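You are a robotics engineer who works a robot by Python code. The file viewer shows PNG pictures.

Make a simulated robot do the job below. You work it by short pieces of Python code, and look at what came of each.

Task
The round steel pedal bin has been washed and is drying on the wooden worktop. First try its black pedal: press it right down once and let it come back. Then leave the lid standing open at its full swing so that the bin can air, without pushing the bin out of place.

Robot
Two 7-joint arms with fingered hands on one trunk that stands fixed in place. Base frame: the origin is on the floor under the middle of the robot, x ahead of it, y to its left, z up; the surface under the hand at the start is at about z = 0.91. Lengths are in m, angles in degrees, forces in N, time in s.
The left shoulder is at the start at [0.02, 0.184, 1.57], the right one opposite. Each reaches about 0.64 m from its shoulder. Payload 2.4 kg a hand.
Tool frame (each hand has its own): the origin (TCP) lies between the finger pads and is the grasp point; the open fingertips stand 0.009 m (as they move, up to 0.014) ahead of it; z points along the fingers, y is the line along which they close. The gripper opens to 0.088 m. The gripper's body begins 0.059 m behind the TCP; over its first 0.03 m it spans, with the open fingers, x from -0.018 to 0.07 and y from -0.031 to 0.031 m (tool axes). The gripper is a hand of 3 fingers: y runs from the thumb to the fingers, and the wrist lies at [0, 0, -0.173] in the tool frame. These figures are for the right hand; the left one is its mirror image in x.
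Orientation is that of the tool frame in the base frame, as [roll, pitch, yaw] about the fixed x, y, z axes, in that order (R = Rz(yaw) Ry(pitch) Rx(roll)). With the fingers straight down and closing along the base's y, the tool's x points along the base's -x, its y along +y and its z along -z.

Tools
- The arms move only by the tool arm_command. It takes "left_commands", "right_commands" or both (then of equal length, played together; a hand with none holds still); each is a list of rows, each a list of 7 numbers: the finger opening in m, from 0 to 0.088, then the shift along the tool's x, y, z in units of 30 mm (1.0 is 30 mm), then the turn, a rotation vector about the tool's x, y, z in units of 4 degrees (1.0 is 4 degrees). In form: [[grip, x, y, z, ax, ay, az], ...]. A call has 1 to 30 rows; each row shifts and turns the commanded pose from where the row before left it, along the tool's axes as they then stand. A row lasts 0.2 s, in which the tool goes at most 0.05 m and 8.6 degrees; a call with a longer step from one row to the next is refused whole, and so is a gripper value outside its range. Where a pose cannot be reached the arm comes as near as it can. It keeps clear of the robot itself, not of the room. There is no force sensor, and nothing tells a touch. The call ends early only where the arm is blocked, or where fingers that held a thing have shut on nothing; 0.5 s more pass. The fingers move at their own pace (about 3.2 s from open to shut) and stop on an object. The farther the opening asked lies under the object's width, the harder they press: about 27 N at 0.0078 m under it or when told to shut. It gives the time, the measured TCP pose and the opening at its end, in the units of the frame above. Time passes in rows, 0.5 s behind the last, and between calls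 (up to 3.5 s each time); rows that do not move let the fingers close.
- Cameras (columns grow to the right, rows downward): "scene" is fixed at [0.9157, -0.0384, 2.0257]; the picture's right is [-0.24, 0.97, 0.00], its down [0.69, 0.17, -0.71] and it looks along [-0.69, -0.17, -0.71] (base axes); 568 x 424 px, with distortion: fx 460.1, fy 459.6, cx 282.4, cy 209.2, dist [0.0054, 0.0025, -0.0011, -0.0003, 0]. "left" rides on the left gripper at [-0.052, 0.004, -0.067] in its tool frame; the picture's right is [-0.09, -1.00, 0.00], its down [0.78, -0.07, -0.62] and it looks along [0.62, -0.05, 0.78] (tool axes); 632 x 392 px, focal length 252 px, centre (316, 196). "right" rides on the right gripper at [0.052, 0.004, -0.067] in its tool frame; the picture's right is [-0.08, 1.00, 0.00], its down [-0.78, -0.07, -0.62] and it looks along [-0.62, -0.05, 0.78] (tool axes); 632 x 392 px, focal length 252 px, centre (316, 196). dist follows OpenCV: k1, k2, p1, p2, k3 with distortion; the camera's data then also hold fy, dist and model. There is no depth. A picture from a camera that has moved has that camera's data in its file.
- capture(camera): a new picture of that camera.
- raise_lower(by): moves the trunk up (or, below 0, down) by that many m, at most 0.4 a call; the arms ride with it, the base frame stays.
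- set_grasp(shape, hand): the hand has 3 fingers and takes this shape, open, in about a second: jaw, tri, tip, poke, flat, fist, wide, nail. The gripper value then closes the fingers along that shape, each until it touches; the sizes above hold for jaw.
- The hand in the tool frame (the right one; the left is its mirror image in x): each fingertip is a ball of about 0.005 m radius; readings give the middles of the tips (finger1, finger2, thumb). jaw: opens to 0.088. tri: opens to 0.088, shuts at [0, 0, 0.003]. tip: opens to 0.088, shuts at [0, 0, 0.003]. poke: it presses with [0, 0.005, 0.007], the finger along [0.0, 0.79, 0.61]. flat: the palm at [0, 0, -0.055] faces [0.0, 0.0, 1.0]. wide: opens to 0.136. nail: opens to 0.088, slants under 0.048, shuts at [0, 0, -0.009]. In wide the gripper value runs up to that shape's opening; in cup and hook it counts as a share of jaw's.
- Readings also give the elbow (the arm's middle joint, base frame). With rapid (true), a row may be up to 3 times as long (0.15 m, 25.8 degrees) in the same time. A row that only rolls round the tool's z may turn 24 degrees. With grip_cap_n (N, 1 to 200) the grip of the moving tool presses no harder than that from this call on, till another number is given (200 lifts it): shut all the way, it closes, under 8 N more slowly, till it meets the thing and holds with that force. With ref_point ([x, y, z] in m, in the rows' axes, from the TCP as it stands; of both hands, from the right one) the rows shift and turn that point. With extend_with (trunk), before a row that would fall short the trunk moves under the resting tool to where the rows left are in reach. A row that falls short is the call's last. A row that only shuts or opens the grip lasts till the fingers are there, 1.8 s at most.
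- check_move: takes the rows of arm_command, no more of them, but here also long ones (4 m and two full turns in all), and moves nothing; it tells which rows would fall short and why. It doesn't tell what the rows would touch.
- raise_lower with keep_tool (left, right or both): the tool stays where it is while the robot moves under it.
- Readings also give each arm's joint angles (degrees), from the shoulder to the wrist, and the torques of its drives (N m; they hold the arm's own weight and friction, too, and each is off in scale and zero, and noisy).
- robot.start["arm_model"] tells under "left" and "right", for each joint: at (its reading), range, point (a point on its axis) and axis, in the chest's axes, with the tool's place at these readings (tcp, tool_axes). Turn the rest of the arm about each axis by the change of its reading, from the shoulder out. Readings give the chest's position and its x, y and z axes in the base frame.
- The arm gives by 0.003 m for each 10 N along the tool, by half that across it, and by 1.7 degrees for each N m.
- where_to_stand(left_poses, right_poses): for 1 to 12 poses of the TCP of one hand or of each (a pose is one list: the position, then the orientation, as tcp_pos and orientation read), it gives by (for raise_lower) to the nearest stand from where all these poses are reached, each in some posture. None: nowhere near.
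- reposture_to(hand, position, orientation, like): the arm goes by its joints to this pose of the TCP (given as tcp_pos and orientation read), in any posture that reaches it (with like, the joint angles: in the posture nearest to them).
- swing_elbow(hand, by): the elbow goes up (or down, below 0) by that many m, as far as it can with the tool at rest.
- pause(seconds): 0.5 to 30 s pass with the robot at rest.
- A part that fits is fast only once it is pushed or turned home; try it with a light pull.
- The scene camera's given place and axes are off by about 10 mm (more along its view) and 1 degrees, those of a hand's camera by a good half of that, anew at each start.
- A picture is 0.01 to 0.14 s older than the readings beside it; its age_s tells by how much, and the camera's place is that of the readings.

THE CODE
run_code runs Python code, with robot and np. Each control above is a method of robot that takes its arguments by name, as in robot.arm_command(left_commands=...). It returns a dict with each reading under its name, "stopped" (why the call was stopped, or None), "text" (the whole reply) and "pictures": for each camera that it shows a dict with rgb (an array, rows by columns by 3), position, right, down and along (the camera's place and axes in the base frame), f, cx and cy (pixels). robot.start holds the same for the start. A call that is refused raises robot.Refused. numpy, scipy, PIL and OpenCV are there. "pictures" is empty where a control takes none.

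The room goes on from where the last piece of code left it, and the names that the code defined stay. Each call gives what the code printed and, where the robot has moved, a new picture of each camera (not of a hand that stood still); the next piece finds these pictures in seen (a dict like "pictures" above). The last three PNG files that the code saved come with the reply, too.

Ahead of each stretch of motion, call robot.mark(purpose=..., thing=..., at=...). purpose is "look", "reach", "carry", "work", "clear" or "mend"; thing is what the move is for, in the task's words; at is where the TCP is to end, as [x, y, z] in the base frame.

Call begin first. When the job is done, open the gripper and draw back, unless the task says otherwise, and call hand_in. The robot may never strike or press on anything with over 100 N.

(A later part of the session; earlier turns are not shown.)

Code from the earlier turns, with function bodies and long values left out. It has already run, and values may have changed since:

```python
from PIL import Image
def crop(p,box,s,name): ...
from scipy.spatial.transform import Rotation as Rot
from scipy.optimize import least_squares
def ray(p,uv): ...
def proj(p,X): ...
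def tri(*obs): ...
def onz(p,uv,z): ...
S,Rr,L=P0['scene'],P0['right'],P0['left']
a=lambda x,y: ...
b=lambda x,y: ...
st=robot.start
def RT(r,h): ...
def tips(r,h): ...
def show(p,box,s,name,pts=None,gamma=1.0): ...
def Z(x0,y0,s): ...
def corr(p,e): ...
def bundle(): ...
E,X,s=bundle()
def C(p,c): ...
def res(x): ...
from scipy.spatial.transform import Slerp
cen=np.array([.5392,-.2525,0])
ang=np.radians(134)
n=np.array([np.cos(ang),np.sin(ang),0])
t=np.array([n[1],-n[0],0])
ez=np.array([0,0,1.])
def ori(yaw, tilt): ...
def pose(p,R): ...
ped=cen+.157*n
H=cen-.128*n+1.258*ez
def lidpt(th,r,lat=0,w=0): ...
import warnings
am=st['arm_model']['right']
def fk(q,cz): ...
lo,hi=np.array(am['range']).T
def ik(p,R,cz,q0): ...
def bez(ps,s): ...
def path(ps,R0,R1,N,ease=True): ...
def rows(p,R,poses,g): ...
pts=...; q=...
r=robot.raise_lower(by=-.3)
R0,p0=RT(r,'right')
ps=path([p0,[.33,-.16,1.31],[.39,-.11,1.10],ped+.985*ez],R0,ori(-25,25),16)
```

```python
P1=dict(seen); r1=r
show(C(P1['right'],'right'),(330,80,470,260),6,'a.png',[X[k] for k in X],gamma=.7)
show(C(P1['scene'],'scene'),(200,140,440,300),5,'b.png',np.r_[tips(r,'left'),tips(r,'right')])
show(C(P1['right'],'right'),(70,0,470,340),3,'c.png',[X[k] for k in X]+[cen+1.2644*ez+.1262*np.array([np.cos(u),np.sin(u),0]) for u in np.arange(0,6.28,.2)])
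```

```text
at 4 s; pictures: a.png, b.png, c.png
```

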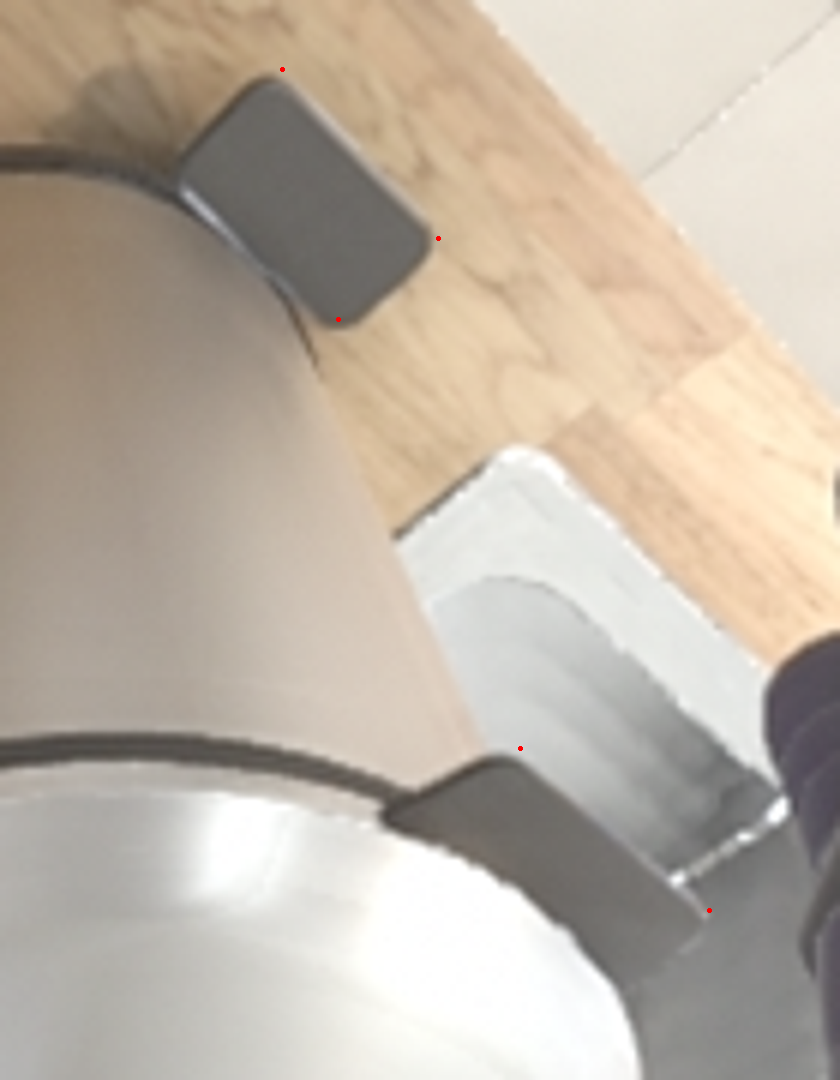

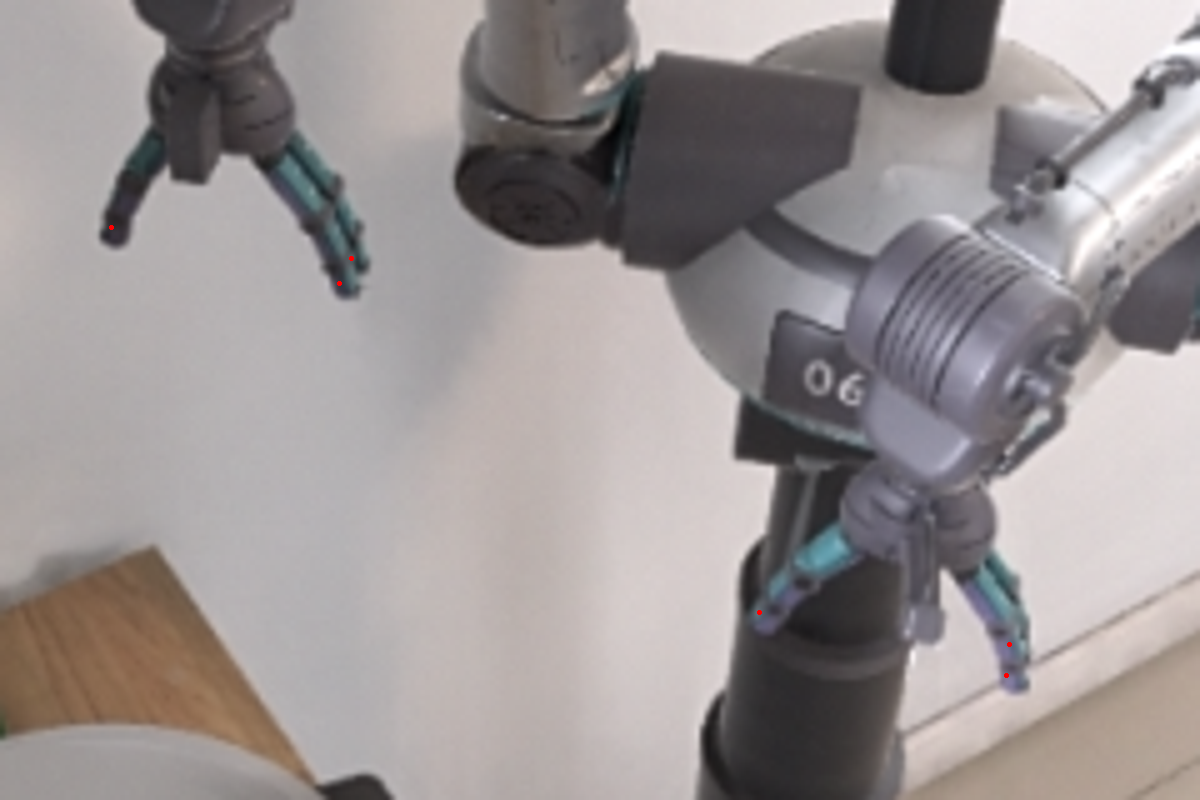

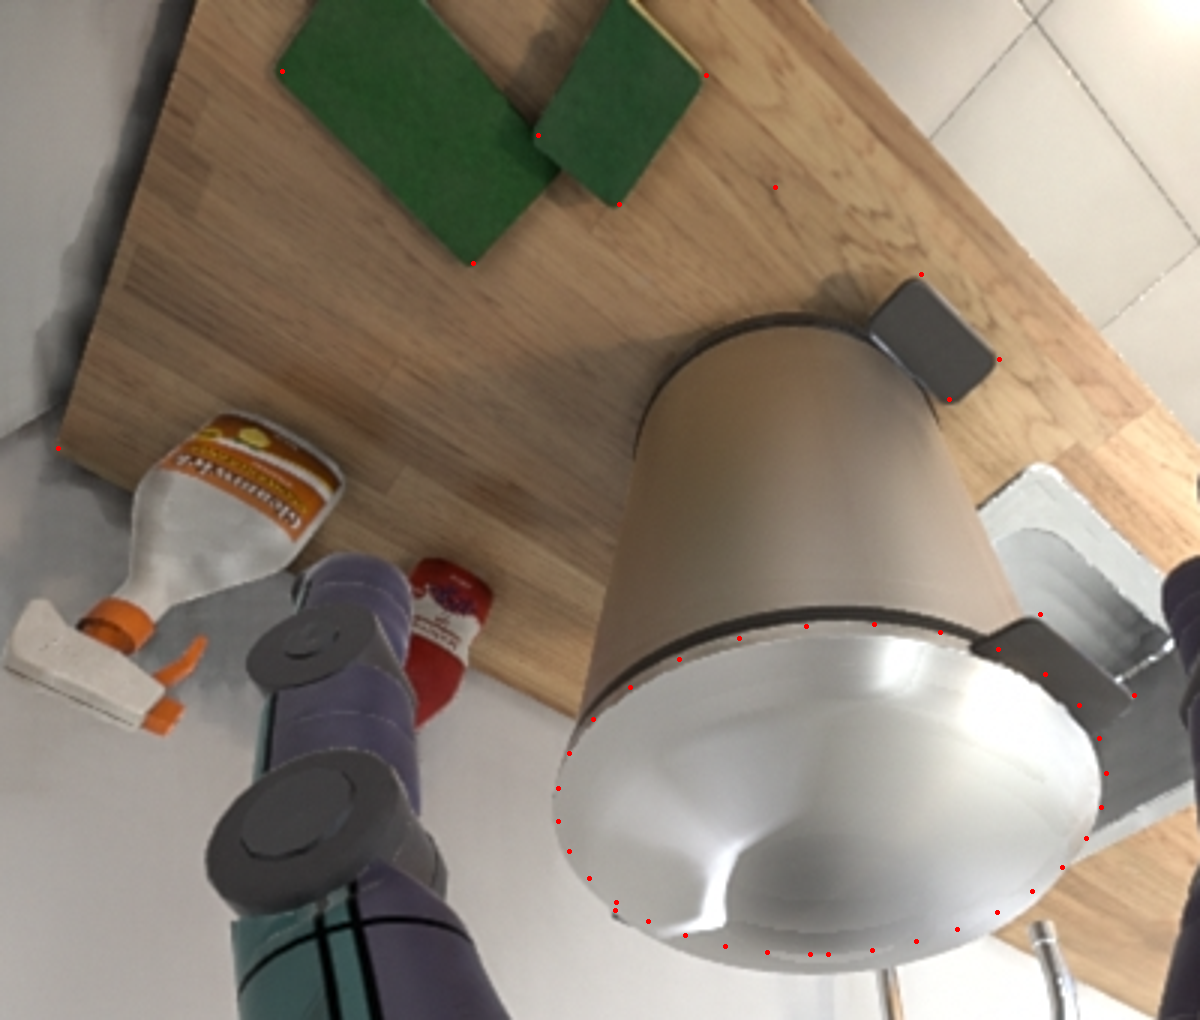

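```python
cur=[p0.copy(),R0.copy()]
log=[]
def go(poses,g=0.0,**kw):
    global r
    r=robot.arm_command(right_commands=rows(cur[0],cur[1],poses,g),**kw)
    cur[0],cur[1]=poses[-1][0].copy(),poses[-1][1].copy()
    Rm,pm=RT(r,'right'); log.append(r)
    print('stopped',r['stopped'],'t',r['t'],'tcp',pm,'err',pm-cur[0],'rot err',np.degrees(Rot.from_matrix(Rm@cur[1].T).as_rotvec()).round(1))
    for k in ('right_finger_gap','right_fingertips','right_joint angles','right_joint torques','right_elbow','chest position'): print(k,r[k])
    print('tips',tips(r,'right').tolist() and tips(r,'right'))
    return r
ps=path([p0,[.33,-.16,1.31],[.39,-.11,1.10],ped+.975*ez],R0,ori(-25,25),18)
robot.mark(purpose='reach',thing='black pedal',at=list(map(float,ps[-1][0])))
r=go(ps)
```

```text
stopped None t 8.2 tcp [ 0.4294 -0.137   0.9732] err [-0.0007  0.0026 -0.0018] rot err [0.1 0.3 0.4]
right_finger_gap 0.0
right_fingertips [[0.0087, 0.0001, 0.0031], [-0.0078, 0.0003, 0.0034], [0.0, -0.0041, 0.0017]]
right_joint angles [108.0, -23.1, -9.5, 83.1, -13.1, -6.6, -30.9]
right_joint torques [7.87, 0.1, -0.93, -1.25, 0.13, 0.06, -0.04]
right_elbow [0.2402, -0.0972, 1.3141]
chest position [0.0012, 0.0002, 1.2703]
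tips [[ 0.4234 -0.1342  0.9667]
 [ 0.4373 -0.1403  0.9734]
 [ 0.4283 -0.141   0.9717]]
at 8 s; pictures: scene, right
```

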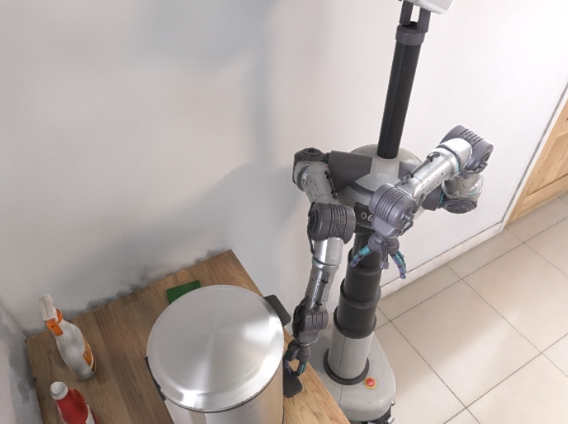

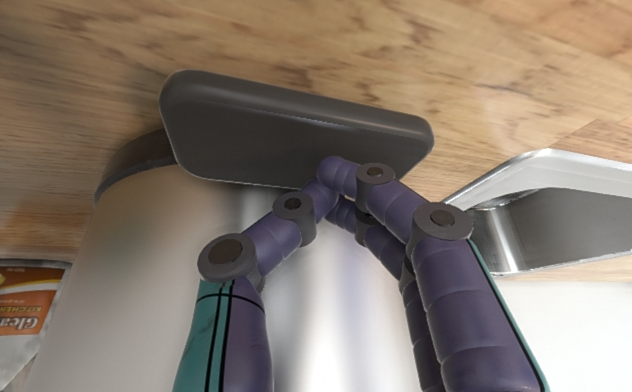

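```python
P2=dict(seen); r2=r
def rrect(d0,d1,w,z,c=None):
    c=cen if c is None else c
    out=[]
    for s in np.linspace(0,1,10):
        out+=[c+d0*n+(2*s-1)*w*t+z*ez,c+d1*n+(2*s-1)*w*t+z*ez,c+(d0+(d1-d0)*s)*n+w*t+z*ez,c+(d0+(d1-d0)*s)*n-w*t+z*ez]
    return out
circ=lambda rad,z,c=None:[(cen if c is None else c)+z*ez+rad*np.array([np.cos(u),np.sin(u),0]) for u in np.arange(0,6.28,.1)]
show(C(P2['right'],'right'),(60,30,480,280),3,'a.png',rrect(.126,.174,.046,.945)+list(tips(r,'right'))+circ(.124,.909),gamma=.7)
show(C(P2['scene'],'scene'),(250,280,360,424),7,'b.png',tips(r,'right'),gamma=.7)
```

```text
at 8 s; pictures: a.png, b.png
```

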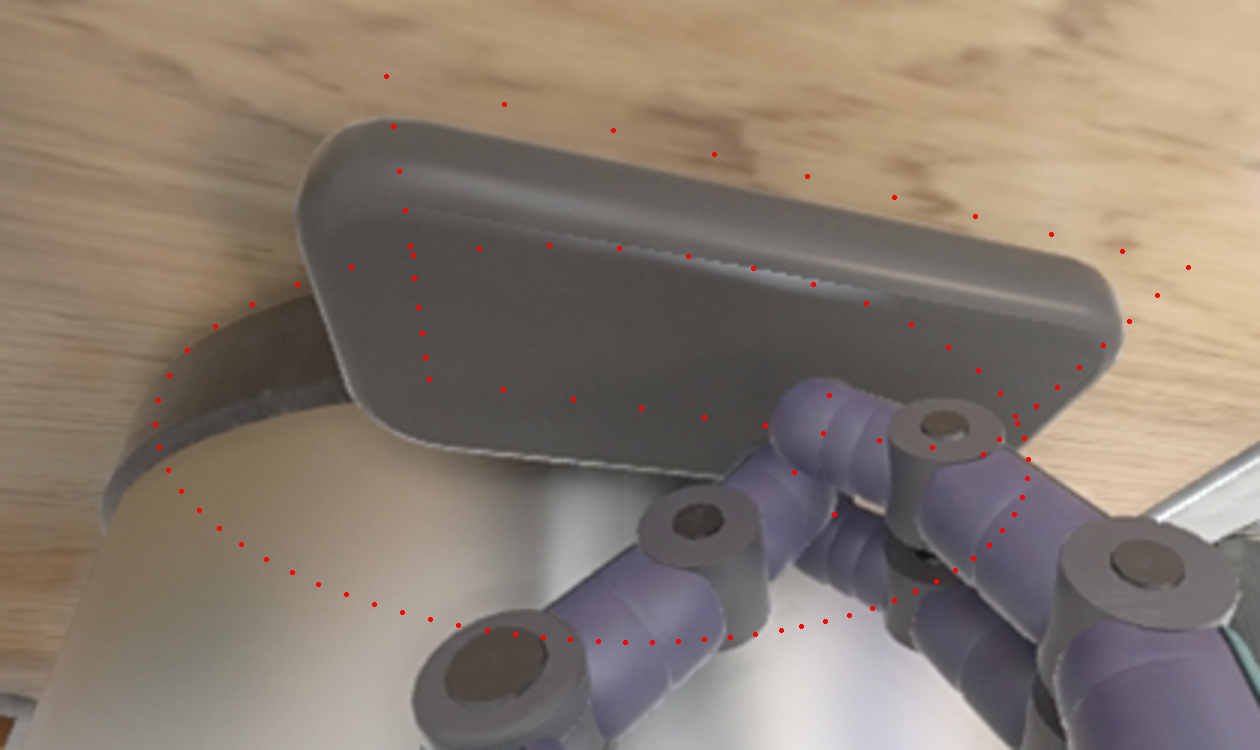

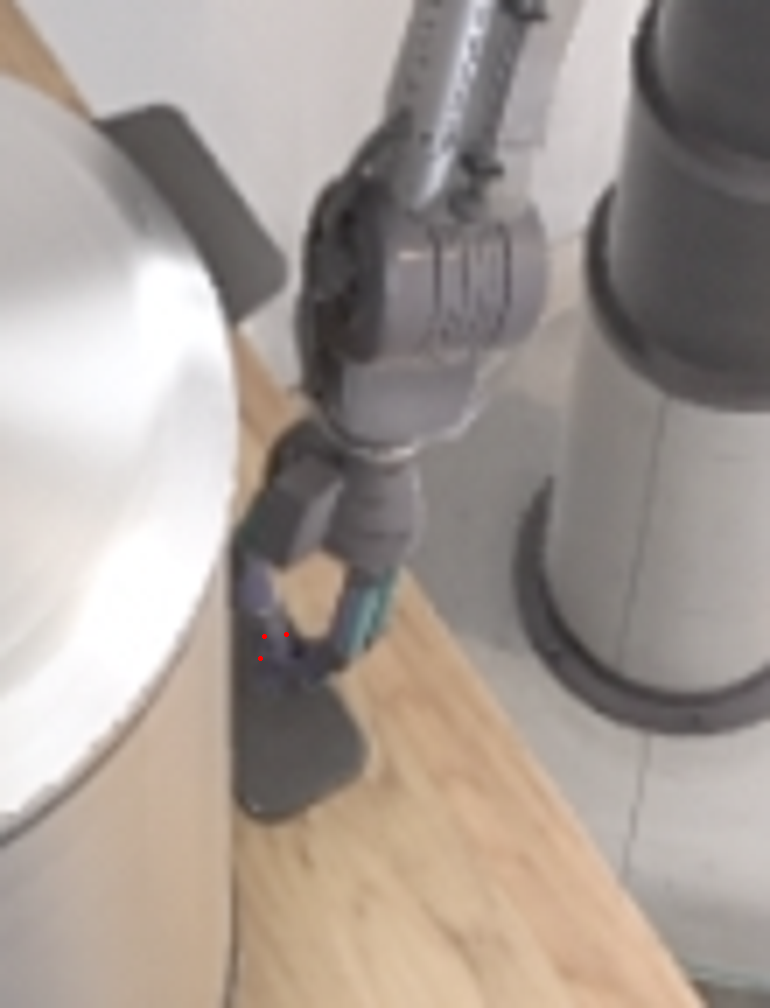

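```python
z3=Z(60,30,3); pc=C(P2['right'],'right')
nt=lambda Y:np.array([(Y-cen)@n,(Y-cen)@t,Y[2]])
for z in (.945,.949,.953,.957):
    print(z)
    for nm,q,dz in [('near',(420,210),0),('near',(1060,322),0),('far',(420,443),0),('far',(720,476),0),('L',(302,245),-.002),('L',(348,392),-.002),('R',(1112,368),-.001),('R',(1025,447),-.001)]:
        print('  ',nm,nt(onz(pc,z3(*q),z+dz)))
print([nt(x) for x in tips(r,'right')])
for z in (.905,.909,.913,.917):
    print(z,[round(np.hypot(*nt(onz(pc,z3(*q),z))[:2]),4) for q in [(310,294),(240,315),(180,355),(145,400)]])
```

```text
0.945
   near [ 0.1585 -0.0445  0.945 ]
   near [0.1608 0.0366 0.945 ]
   far [ 0.1071 -0.0488  0.945 ]
   far [0.1075 0.002  0.945 ]
   L [ 0.1474 -0.0585  0.943 ]
   L [ 0.1167 -0.0584  0.943 ]
   R [0.1527 0.0522 0.944 ]
   R [0.1288 0.0531 0.944 ]
0.949
   near [ 0.1626 -0.0435  0.949 ]
   near [0.1647 0.0327 0.949 ]
   far [ 0.1142 -0.0476  0.949 ]
   far [0.1146 0.0002 0.949 ]
   L [ 0.152  -0.0567  0.947 ]
   L [ 0.1231 -0.0566  0.947 ]
   R [0.157  0.0475 0.948 ]
   R [0.1345 0.0483 0.948 ]
0.953
   near [ 0.1666 -0.0426  0.953 ]
   near [0.1686 0.0288 0.953 ]
   far [ 0.1213 -0.0464  0.953 ]
   far [ 0.1216 -0.0016  0.953 ]
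   L [ 0.1565 -0.055   0.951 ]
   L [ 0.1294 -0.0549  0.951 ]
   R [0.1613 0.0427 0.952 ]
   R [0.1402 0.0435 0.952 ]
0.957
   near [ 0.1706 -0.0416  0.957 ]
   near [0.1724 0.0249 0.957 ]
   far [ 0.1284 -0.0451  0.957 ]
   far [ 0.1287 -0.0034  0.957 ]
   L [ 0.1611 -0.0533  0.955 ]
   L [ 0.1357 -0.0532  0.955 ]
   R [0.1656 0.038  0.956 ]
   R [0.1459 0.0387 0.956 ]
[array([ 0.1655, -0.0011,  0.9667]), array([0.1515, 0.0046, 0.9734]), array([ 0.1572, -0.0023,  0.9717])]
0.905 [np.float64(0.1184), np.float64(0.1213), np.float64(0.1237), np.float64(0.1271)]
0.909 [np.float64(0.1213), np.float64(0.1233), np.float64(0.1245), np.float64(0.1264)]
0.913 [np.float64(0.1242), np.float64(0.1255), np.float64(0.1256), np.float64(0.1261)]
0.917 [np.float64(0.1274), np.float64(0.128), np.float64(0.1271), np.float64(0.1263)]
at 8 s; pictures: none, as the robot has not moved
```

```python
Rp=ori(-25,25)
pp=cur[0]-.007*n-.004*t; pp[2]=0
ps=[(cur[0]*.5+(pp+.969*ez)*.5,Rp),(pp+.969*ez,Rp)]+[(pp+z*ez,Rp) for z in np.linspace(.9665,.951,7)]
robot.mark(purpose='work',thing='black pedal',at=list(map(float,pp+.94*ez)))
r=go(ps)
```

```text
stopped None t 10.5 tcp [ 0.4342 -0.1445  0.9558] err [0.0021 0.0029 0.0048] rot err [ 0.1 -0.2 -0.1]
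right_finger_gap 0.0
right_fingertips [[0.0082, -0.0049, -0.0024], [-0.0083, -0.0032, 0.0024], [0.0, 0.0041, -0.0018]]
right_joint angles [103.1, -22.4, -12.1, 79.3, -12.9, -5.6, -30.3]
right_joint torques [0.43, 1.51, -0.13, 1.99, 0.09, -1.11, -0.02]
right_elbow [0.2427, -0.0961, 1.2981]
chest position [0.0007, 0.0007, 1.2704]
tips [[ 0.4245 -0.1453  0.9545]
 [ 0.4406 -0.151   0.9571]
 [ 0.4352 -0.1405  0.9574]]
at 11 s; pictures: scene, right
```

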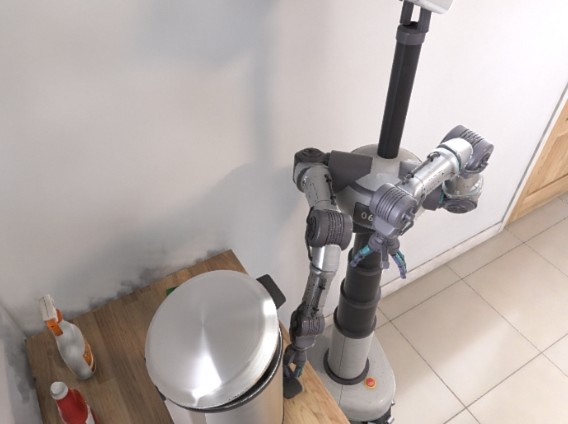

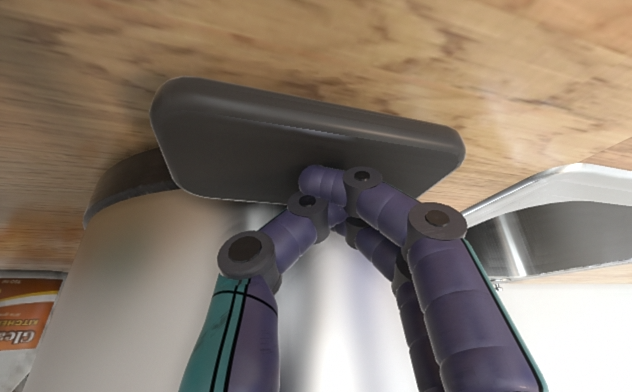

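```python
P3=dict(seen); r3=r
def force(r,rb):
    q=np.array(r['right_joint angles']);p,_,pts,axs=fk(q,r['chest position'][2])
    J=np.array([np.cross(axs[i],p-pts[i]) for i in range(7)])
    return np.linalg.lstsq(J,np.array(r['right_joint torques'])-np.array(rb['right_joint torques']),rcond=None)[0]
print('F',force(r,r2))
def lidrot(Y,th): return H+Rot.from_rotvec(np.cross(n,ez)*np.radians(th)).apply(Y-H)
def lidang(uv1,uv2):
    f=lambda x:np.r_[proj(C(S,'scene'),lidrot(X['tab1'],x[0]))[0]-uv1,proj(C(S,'scene'),lidrot(X['tab2'],x[0]))[0]-uv2]
    s=least_squares(f,[45.]);return s.x,s.fun
print(lidang((267,274),(285.5,299)))
show(C(P3['scene'],'scene'),(120,230,360,424),5,'a.png',gamma=.8)
show(C(P3['right'],'right'),(60,30,480,280),3,'b.png',circ(.126,.915),gamma=.7)
```

```text
F [  0.9282  -4.1355 -18.7424]
(array([16.8365]), array([ 0.4163, -0.3563, -0.2693,  0.2637]))
at 11 s; pictures: a.png, b.png
```

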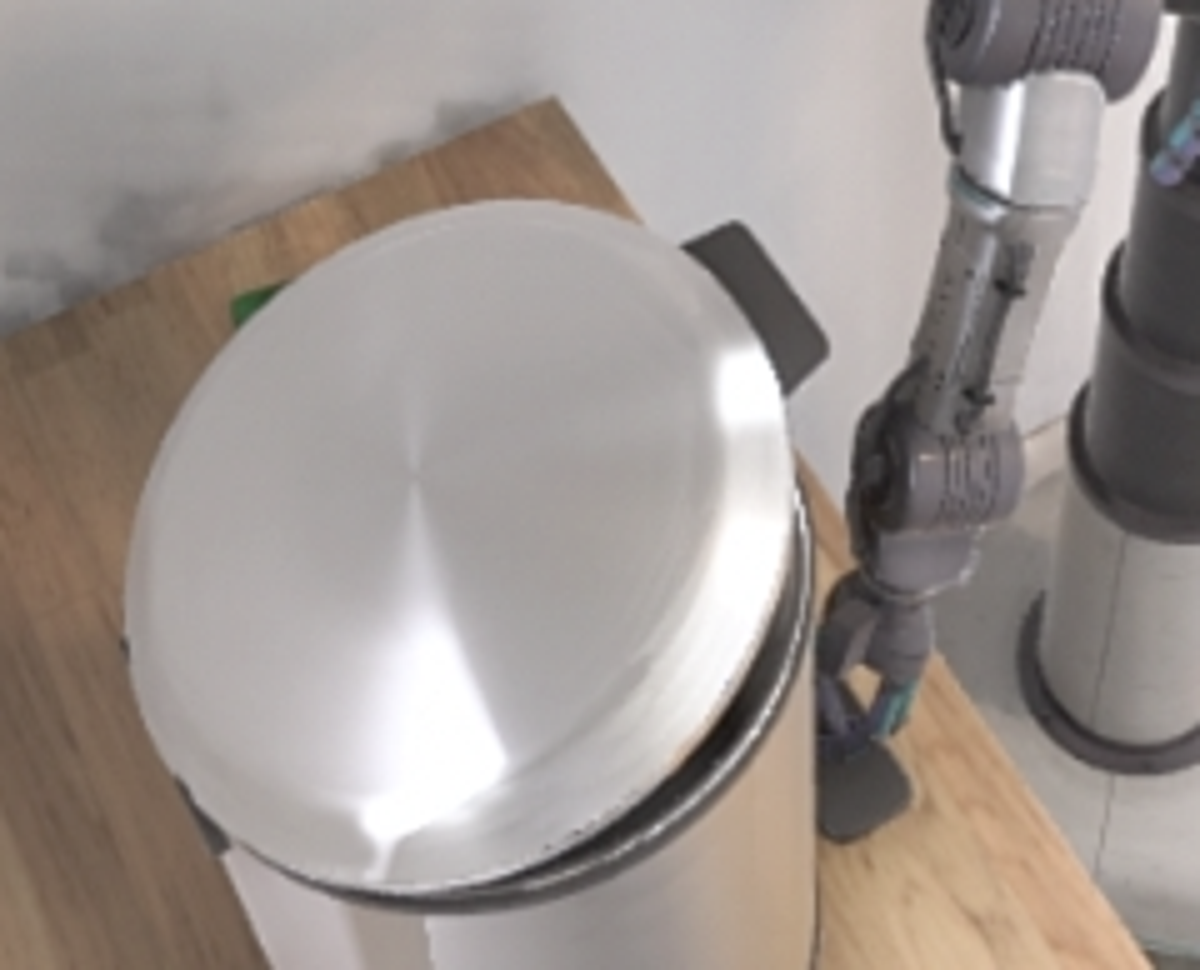

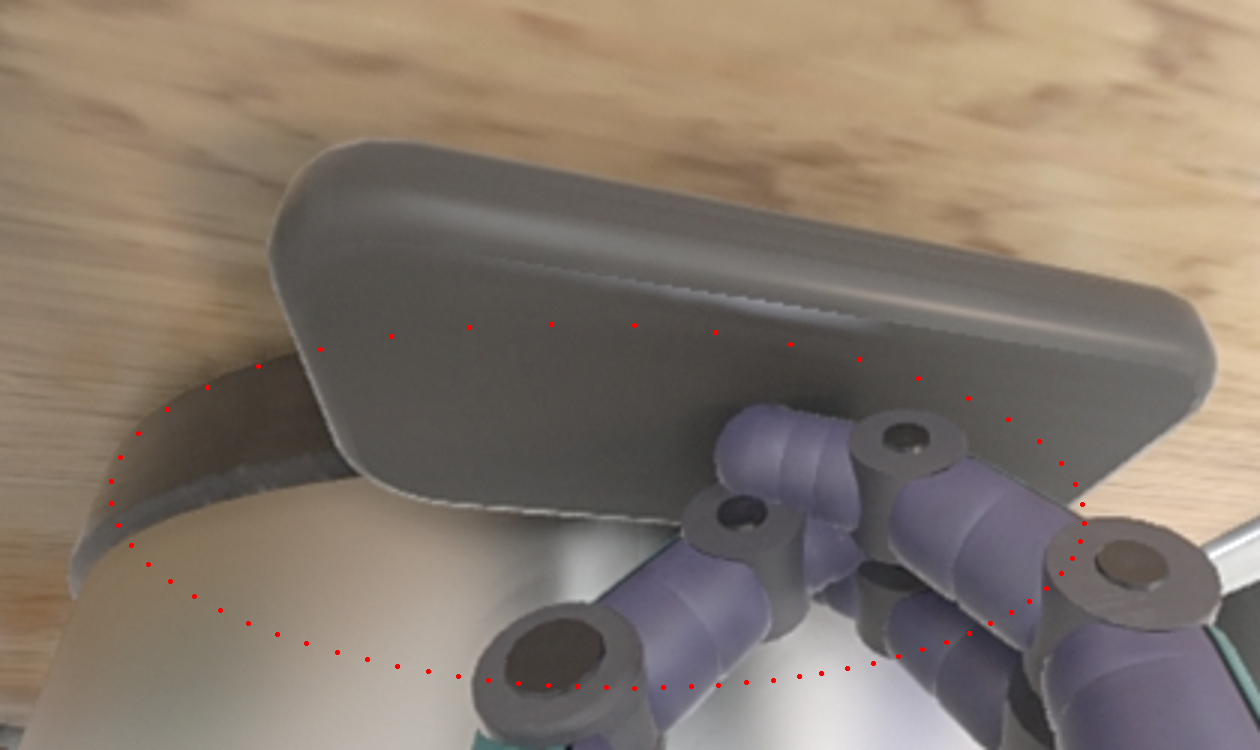

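```python
r=go([(pp+z*ez,Rp) for z in np.linspace(.949,.939,6)])
print('F',force(r,r2))
```

```text
stopped None t 14.6 tcp [ 0.4327 -0.1448  0.9422] err [0.0006 0.0026 0.0032] rot err [ 0.1 -0.  -0.2]
right_finger_gap 0.0
right_fingertips [[0.0084, -0.0061, -0.0023], [-0.0077, -0.0053, 0.0015], [-0.0008, 0.0031, -0.002]]
right_joint angles [99.8, -22.5, -13.4, 76.7, -12.8, -5.4, -29.8]
right_joint torques [2.72, 1.5, -0.35, 0.63, 0.03, -0.66, -0.04]
right_elbow [0.2439, -0.0984, 1.2824]
chest position [0.0007, 0.0007, 1.2703]
tips [[ 0.4223 -0.1467  0.9407]
 [ 0.4373 -0.1528  0.9441]
 [ 0.4339 -0.1419  0.9444]]
F [  2.506   -3.1742 -14.595 ]
at 15 s; pictures: scene, right
```

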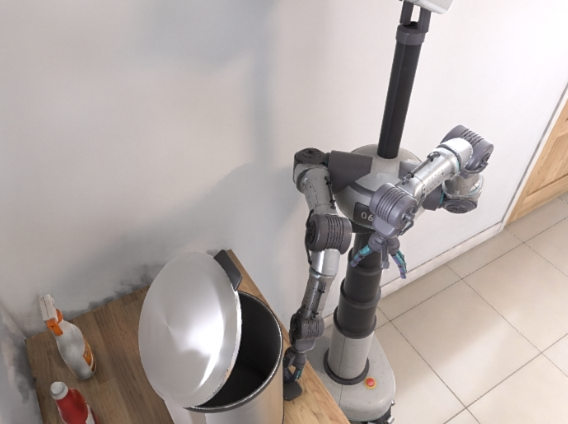

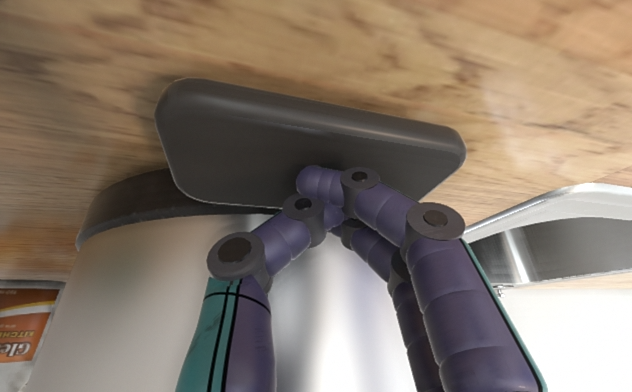

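```python
P4=dict(seen); r4=r
print(lidang((222,250),(242,277)))
show(C(P4['scene'],'scene'),(120,230,360,424),5,'a.png',gamma=.8)
```

```text
(array([47.7691]), array([ 0.9688, -1.1637, -0.7716,  0.1346]))
at 15 s; pictures: a.png
```

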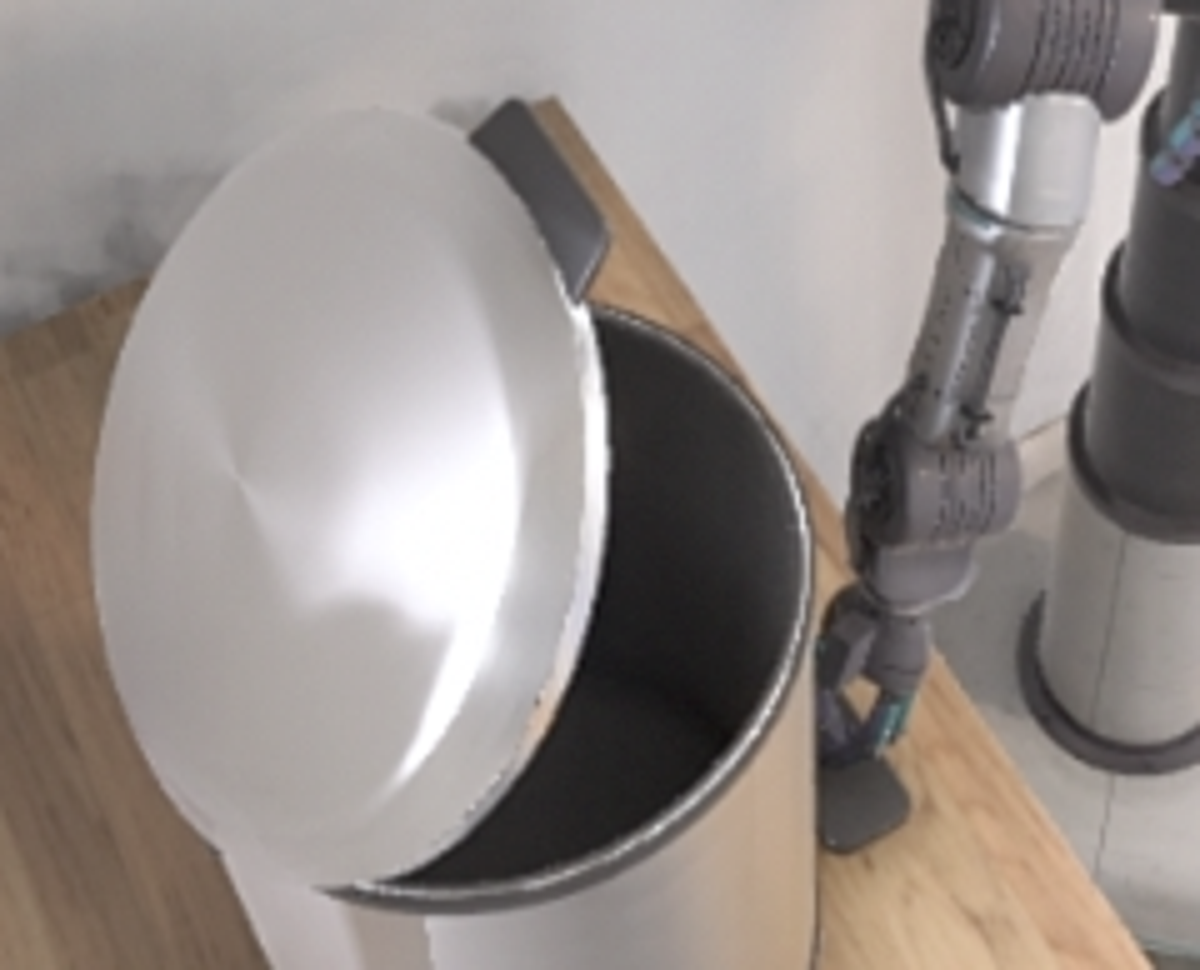

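```python
robot.mark(purpose='work',thing='black pedal',at=list(map(float,pp+.93*ez)))
r=go([(pp+z*ez,Rp) for z in np.linspace(.937,.931,4)])
print('F',force(r,r2))
```

```text
stopped None t 16.9 tcp [ 0.4325 -0.1457  0.9345] err [0.0004 0.0017 0.0035] rot err [ 0.  -0.1  0. ]
right_finger_gap 0.0
right_fingertips [[0.008, -0.0055, -0.0014], [-0.0077, -0.0053, 0.0015], [-0.0001, 0.0009, -0.0037]]
right_joint angles [97.9, -22.5, -14.2, 75.0, -12.6, -5.3, -29.5]
right_joint torques [3.5, 1.19, -0.62, 0.08, 0.08, -0.43, -0.01]
right_elbow [0.2468, -0.097, 1.2759]
chest position [0.0006, 0.0007, 1.2703]
tips [[ 0.4231 -0.1474  0.9324]
 [ 0.4372 -0.1537  0.9364]
 [ 0.4315 -0.1443  0.9379]]
F [  3.3367  -2.6279 -13.2816]
at 17 s; pictures: scene, right
```

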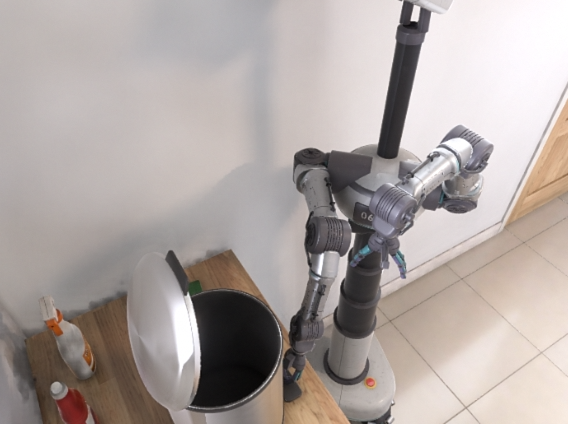

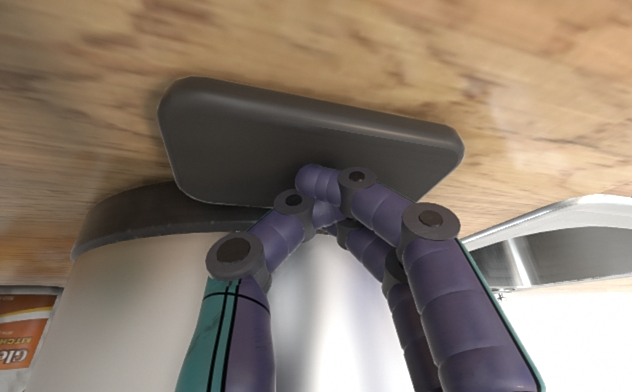

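```python
P5=dict(seen); r5=r
print(lidang((171,250),(188,278)))
robot.mark(purpose='work',thing='black pedal',at=list(map(float,pp+.925*ez)))
r=go([(pp+z*ez,Rp) for z in np.linspace(.9295,.925,4)])
print('F',force(r,r2))
```

```text
(array([67.6423]), array([ 0.1475, -1.1979,  0.0305,  1.8174]))
stopped None t 19.3 tcp [ 0.4354 -0.1435  0.9324] err [0.0033 0.0039 0.0074] rot err [-0.1 -0.4  0. ]
right_finger_gap 0.0
right_fingertips [[0.0084, -0.0085, -0.0042], [-0.0074, -0.0055, 0.0013], [-0.0006, 0.0005, -0.0034]]
right_joint angles [97.0, -22.6, -14.7, 74.0, -12.6, -5.4, -29.3]
right_joint torques [-1.19, 1.18, 0.33, 3.71, 0.2, -1.43, 0.08]
right_elbow [0.2461, -0.0963, 1.2758]
chest position [-0.0013, 0.0006, 1.2705]
tips [[ 0.4233 -0.1472  0.9326]
 [ 0.4396 -0.1515  0.9344]
 [ 0.4348 -0.1427  0.9357]]
F [ -4.2954  -3.9733 -18.2738]
at 20 s; pictures: scene
```

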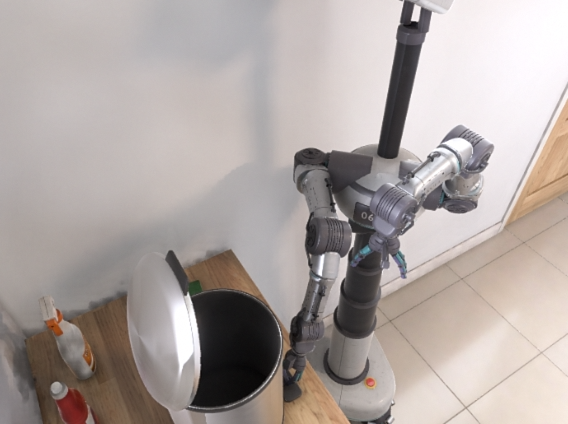

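```python
P6=dict(seen); r6=r
A_=P5['scene']['rgb'][230:424,110:310];B_=P6['scene']['rgb'][230:424,110:310]
Image.fromarray(np.hstack([A_,B_,np.clip(np.abs(A_.astype(int)-B_)*4,0,255).astype(np.uint8)])).resize((1500,485),Image.BICUBIC).save('a.png')
for yaw in (-20,-14):
    Rh=ori(yaw,92)
    ps=[(pp+z*ez,Rp) for z in np.linspace(.930,.968,10)]
    ps+=path([pp+.968*ez,pp+1.01*ez+.005*n,cen+.178*n-.012*t+1.035*ez],Rp,Rh,12)
    print(yaw,robot.check_move(right_commands=rows(cur[0],cur[1],ps,0.0))['text'])
    q=np.array(r['right_joint angles'])
    for p1,R1 in ps[9::2]:
        q,e=ik(p1,R1,1.27,q);_,_,pts,_=fk(q,1.27)
        print(p1,q.round(0),round(e,1),'elb',pts[3],'cam low',(p1+R1@[.07,0,-.059])[2].round(3))
    print(np.abs(np.array(rows(cur[0],cur[1],ps,0.0))).max(0))
```

```text
-20 every row is in reach
right fingertips at the last pose, as now bent (base frame): [[0.402, -0.138, 1.026], [0.406, -0.138, 1.042], [0.404, -0.13, 1.034]]
[ 0.4321 -0.1474  0.968 ] [106. -22. -11.  82. -14.  -6. -31.] 0.0 elb [ 0.2418 -0.1008  1.3088] cam low 0.992
[ 0.4312 -0.1465  0.9768] [ 109.   -9.    7.   88. -108.  -23.   49.] 0.0 elb [ 0.2511 -0.1426  1.321 ] cam low 0.989
[ 0.4287 -0.1447  0.9906] [ 109.   -9.   12.   96. -129.  -40.   69.] 0.0 elb [ 0.2508 -0.1425  1.3222] cam low 0.984
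[ 0.4241 -0.1419  1.0057] [ 107.  -14.   11.  101. -137.  -58.   81.] 0.0 elb [ 0.2485 -0.1233  1.3121] cam low 0.977
[ 0.4178 -0.1385  1.0194] [ 102.  -19.    8.  101. -137.  -76.   88.] 0.0 elb [ 0.2447 -0.102   1.2907] cam low 0.97
[ 0.4113 -0.135   1.0295] [  96.  -22.    6.   98. -137.  -90.   90.] 0.0 elb [ 0.2421 -0.0931  1.2665] cam low 0.965
[ 0.4069 -0.1328  1.035 ] [  92.  -22.    5.   96. -138.  -98.   89.] 0.0 elb [ 0.2414 -0.0934  1.2505] cam low 0.963
[0.     0.146  0.0172 0.2374 0.1238 1.8357 0.0759]
-14 every row is in reach
right fingertips at the last pose, as now bent (base frame): [[0.403, -0.138, 1.026], [0.407, -0.138, 1.042], [0.404, -0.131, 1.034]]
[ 0.4321 -0.1474  0.968 ] [106. -22. -11.  82. -14.  -6. -31.] 0.0 elb [ 0.2418 -0.1008  1.3088] cam low 0.992
[ 0.4312 -0.1465  0.9768] [ 108.   -7.   10.   89. -111.  -25.   49.] 0.0 elb [ 0.2526 -0.1513  1.3208] cam low 0.99
[ 0.4287 -0.1447  0.9906] [ 108.   -5.   14.   97. -133.  -42.   68.] 0.0 elb [ 0.2531 -0.1562  1.3213] cam low 0.984
[ 0.4241 -0.1419  1.0057] [ 106.   -9.   13.  103. -143.  -61.   80.] 0.0 elb [ 0.2529 -0.1418  1.3114] cam low 0.977
[ 0.4178 -0.1385  1.0194] [ 101.  -14.   10.  104. -146.  -79.   86.] 0.0 elb [ 0.2514 -0.1231  1.2902] cam low 0.97
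[ 0.4113 -0.135   1.0295] [  96.  -17.    7.  101. -147.  -93.   90.] 0.0 elb [ 0.2485 -0.1106  1.2664] cam low 0.965
[ 0.4069 -0.1328  1.035 ] [  92.  -19.    5.   99. -147. -100.   91.] 0.0 elb [ 0.246  -0.1053  1.2509] cam low 0.963
[0.     0.146  0.0283 0.237  0.2724 1.831  0.1669]
at 20 s; pictures: scene, a.png
```

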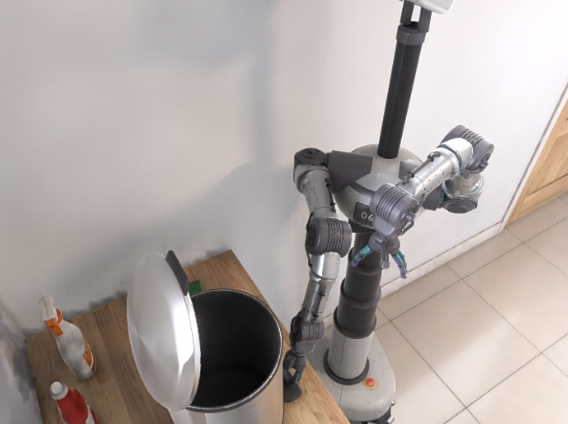

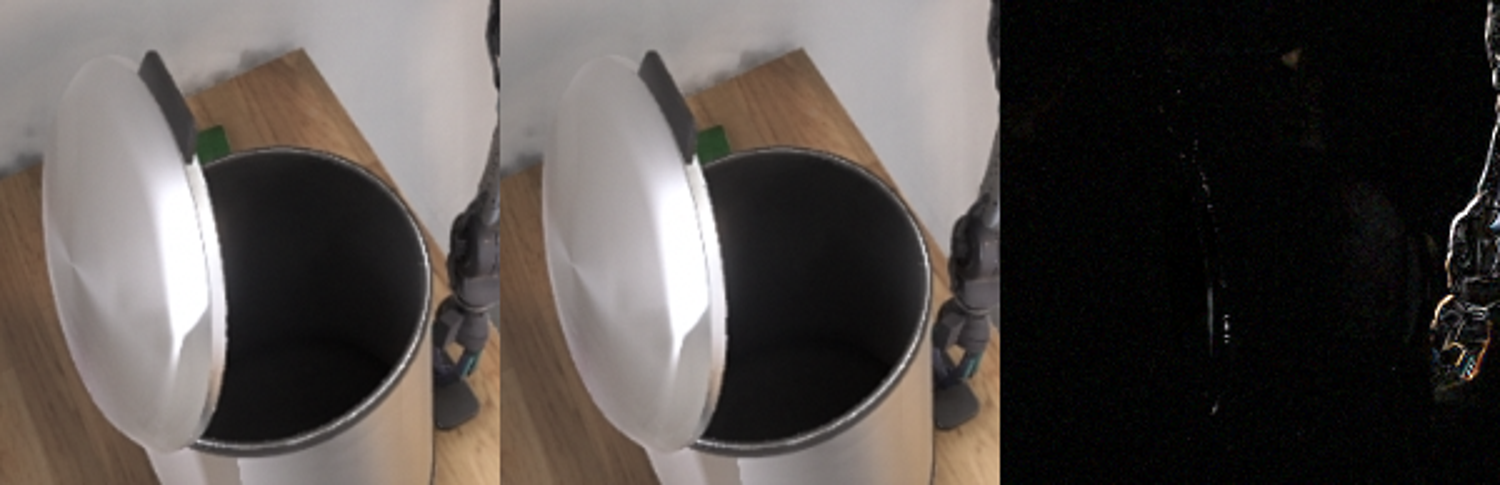

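```python
def dik(q,p,R,cz,it=8,lam=.02):
    q=np.array(q,float)
    for _ in range(it):
        a_,B,pts,axs=fk(q,cz)
        J=np.vstack([np.array([np.cross(axs[i],a_-pts[i]) for i in range(7)]).T,.3*axs.T])
        e=np.r_[p-a_,.3*Rot.from_matrix(R@B.T).as_rotvec()]
        q=np.clip(q+np.degrees(J.T@np.linalg.solve(J@J.T+lam**2*np.eye(6),e)),lo,hi)
    return q,np.linalg.norm(p-fk(q,cz)[0])*1000
Rh=ori(-14,88); ph=cen+.178*n-.012*t+1.035*ez
qa,_=ik(pp+.968*ez,Rp,1.27,np.array(r['right_joint angles']))
qb,e=ik(ph,Rh,1.27,np.array([92,-22,-5,99,10,95,-70.]));print(qa,qb,e)
N=13
pz=path([pp+.968*ez,pp+1.01*ez+.005*n,ph],Rp,Rh,N)
ease=lambda s:.35*s+.65*(3*s*s-2*s**3)
for label,poses in (('slerp',pz),('joint',[(pz[i][0],fk(qa+(qb-qa)*ease((i+1)/N),1.27)[1]) for i in range(N)])):
    q=qa.copy();print(label)
    for p1,R1 in poses:
        q,e=dik(q,p1,R1,1.27);print(q.round(0),round(e,1),R1[:,2])
print(robot.check_move(right_commands=rows(cur[0],cur[1],ps,0.0)).keys())
```

```text
[106.3856 -21.7801 -10.5743  82.0374 -13.5031  -5.9769 -31.1154] [ 94.9203 -21.4513   3.453  101.8507  35.8369  94.8591 -87.0873] 0.0025969546338321806
slerp
[107. -23. -13.  84. -13.  -3. -29.] 9.2 [ 0.4195 -0.1885 -0.888 ]
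[107. -23. -16.  88. -10.   3. -28.] 35.3 [ 0.4734 -0.2025 -0.8572]
[107. -23. -20.  94.   0.  10. -32.] 66.1 [ 0.5397 -0.2186 -0.813 ]
[108. -23. -18.  98.  20.  17. -50.] 75.1 [ 0.6129 -0.2348 -0.7544]
[110. -23.  -8. 100.  37.  29. -76.] 35.3 [ 0.6875 -0.2492 -0.6821]
[110. -23.  -1. 102.  40.  43. -85.] 5.3 [ 0.7584 -0.2603 -0.5976]
[108. -23.   2. 104.  39.  54. -86.] 1.3 [ 0.8213 -0.2671 -0.5042]
[106. -23.   2. 105.  39.  63. -85.] 0.9 [ 0.8732 -0.2692 -0.4063]
[104. -23.   3. 105.  38.  72. -85.] 0.8 [ 0.9127 -0.2671 -0.3091]
[101. -23.   3. 104.  38.  80. -85.] 0.8 [ 0.9402 -0.2617 -0.2182]
[ 98. -23.   3. 103.  38.  86. -85.] 0.7 [ 0.957  -0.2545 -0.1389]
[ 96. -23.   2. 103.  37.  91. -86.] 0.6 [ 0.9659 -0.2473 -0.0764]
[ 95. -23.   2. 102.  37.  94. -86.] 0.4 [ 0.9697 -0.2418 -0.0349]
joint
[108. -20.  -9.  85. -14.  -1. -32.] 0.0 [ 0.4132 -0.1354 -0.9005]
[110. -18.  -8.  89. -16.   6. -33.] 0.0 [ 0.4606 -0.076  -0.8843]
[111. -17.  -8.  94. -16.  15. -34.] 0.0 [ 0.5237 -0.0123 -0.8518]
[111. -18.  -9.  99. -16.  25. -35.] 0.0 [ 0.5993  0.0425 -0.7994]
[111. -20. -11. 103. -12.  37. -36.] 0.0 [ 0.6825  0.077  -0.7268]
[109. -23. -13. 107.  -6.  47. -39.] 0.3 [ 0.7659  0.0835 -0.6375]
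[108. -23. -11. 109.   3.  57. -47.] 2.1 [ 0.8413  0.0608 -0.5371]
[106. -23.  -8. 110.  12.  66. -55.] 1.7 [ 0.9018  0.0141 -0.4318]
[104. -23.  -5. 110.  20.  74. -63.] 1.4 [ 0.9435 -0.047  -0.328 ]
[101. -23.  -2. 108.  27.  81. -70.] 1.3 [ 0.9665 -0.1112 -0.2312]
[ 99. -23.  -0. 106.  32.  86. -77.] 1.3 [ 0.9747 -0.1688 -0.1466]
[ 96. -23.   1. 104.  35.  91. -82.] 1.1 [ 0.9737 -0.2134 -0.0796]
[ 95. -23.   2. 102.  37.  94. -86.] 0.8 [ 0.9697 -0.2418 -0.0349]
dict_keys(['stopped', 'text', 'every row is in reach', 'right fingertips at the last pose, as now bent (base frame)', 'pictures'])
at 20 s; pictures: scene
```

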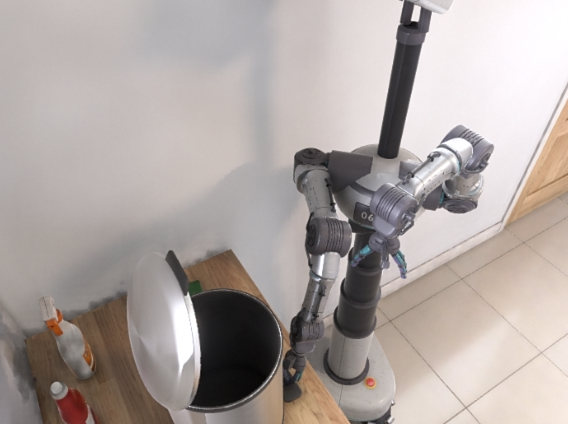

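```python
robot.mark(purpose='clear',thing='black pedal',at=list(map(float,pp+.978*ez)))
r=go([(pp+z*ez,Rp) for z in list(np.linspace(.930,.966,11))+[.972,.978]])
print('F',force(r,r2))
```

```text
stopped None t 23.2 tcp [ 0.4321 -0.1455  0.9778] err [-0.      0.0019 -0.0002] rot err [-0.1  0.   0.1]
right_finger_gap 0.0205
right_fingertips [[0.0079, 0.0009, 0.0033], [-0.0081, 0.0007, 0.0033], [-0.0001, -0.0304, 0.0034]]
right_joint angles [108.6, -21.6, -9.6, 83.3, -13.8, -6.7, -31.4]
right_joint torques [7.08, 0.92, -0.99, -1.72, 0.05, 0.01, 0.0]
right_elbow [0.2412, -0.0979, 1.3161]
chest position [0.0006, 0.0004, 1.2717]
tips [[ 0.4272 -0.1423  0.9715]
 [ 0.4403 -0.1485  0.9782]
 [ 0.4207 -0.1737  0.9748]]
F [ 3.9889 -1.2197 -4.8343]
at 23 s; pictures: scene, right
```

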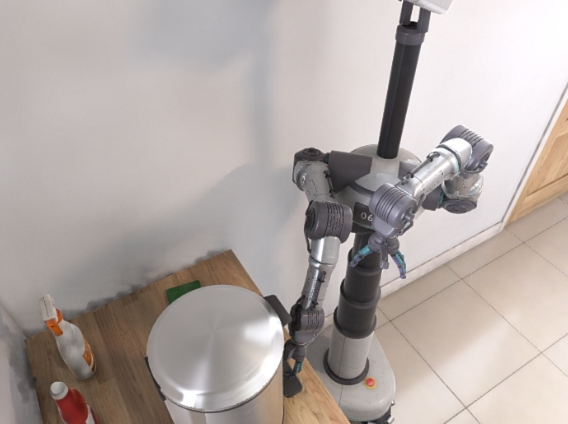

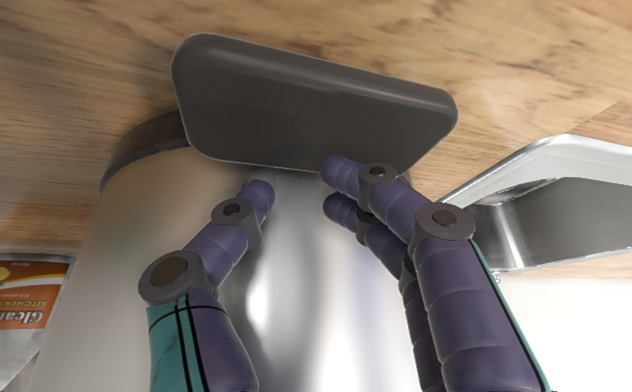

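```python
P7=dict(seen); r7=r
qa=np.array(r['right_joint angles']); N=15
pz=path([cur[0],cur[0]+.02*ez+.02*n,ph],Rp,Rh,N)
dA=Rot.from_matrix(Rp@fk(qa,1.27)[1].T).as_rotvec()
ps=[(pz[i][0],Rot.from_rotvec(dA*(1-(i+1)/N)).as_matrix()@fk(qa+(qb-qa)*ease((i+1)/N),1.27)[1]) for i in range(N)]
ps[-1]=(ph,Rh)
hp=np.array([[0,-.031,.003],[0,-.04,-.02],[-.008,0,.003],[.008,0,.003],[-.008,.03,-.02],[.07,.031,-.059],[.07,-.031,-.059],[-.018,-.031,-.059]])
print([round(min(np.hypot(*((p1+hp@R1.T)-cen)[:,:2].T)),3) for p1,R1 in ps],min((p1+hp@R1.T)[:,2].min() for p1,R1 in ps))
rw=rows(cur[0],cur[1],ps,0.0);mx=np.linalg.norm(np.array(rw)[:,4:],axis=1).max()*4;print(mx)
ck=robot.check_move(right_commands=rw)['text'];print(ck)
if 'every row is in reach' in ck and mx<8.5:
    robot.mark(purpose='reach',thing='lid',at=list(map(float,ph)))
    r=go(ps)
```

```text
[np.float64(0.142), np.float64(0.143), np.float64(0.144), np.float64(0.145), np.float64(0.147), np.float64(0.148), np.float64(0.15), np.float64(0.151), np.float64(0.153), np.float64(0.155), np.float64(0.157), np.float64(0.158), np.float64(0.16), np.float64(0.162), np.float64(0.163)] 0.9643693148407437
6.807656617766657
every row is in reach
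right fingertips at the last pose, as now bent (base frame): [[0.41, -0.131, 1.027], [0.412, -0.131, 1.043], [0.406, -0.147, 1.035]]
stopped None t 27.5 tcp [ 0.407  -0.131   1.0355] err [0.0001 0.0018 0.0005] rot err [-0.2  0.   0. ]
right_finger_gap 0.0
right_fingertips [[0.0079, -0.0026, 0.0021], [-0.008, -0.0038, 0.0017], [-0.0003, 0.0044, -0.002]]
right_joint angles [94.2, -12.4, 11.5, 102.4, 27.6, 100.2, -95.8]
right_joint torques [6.05, -0.28, 0.06, -0.88, 0.1, 0.28, -0.04]
right_elbow [0.2542, -0.1283, 1.2603]
chest position [0.0007, -0.0009, 1.2691]
tips [[ 0.4081 -0.134   1.0275]
 [ 0.408  -0.1351  1.0435]
 [ 0.4061 -0.1262  1.0359]]
at 28 s; pictures: scene, right
```

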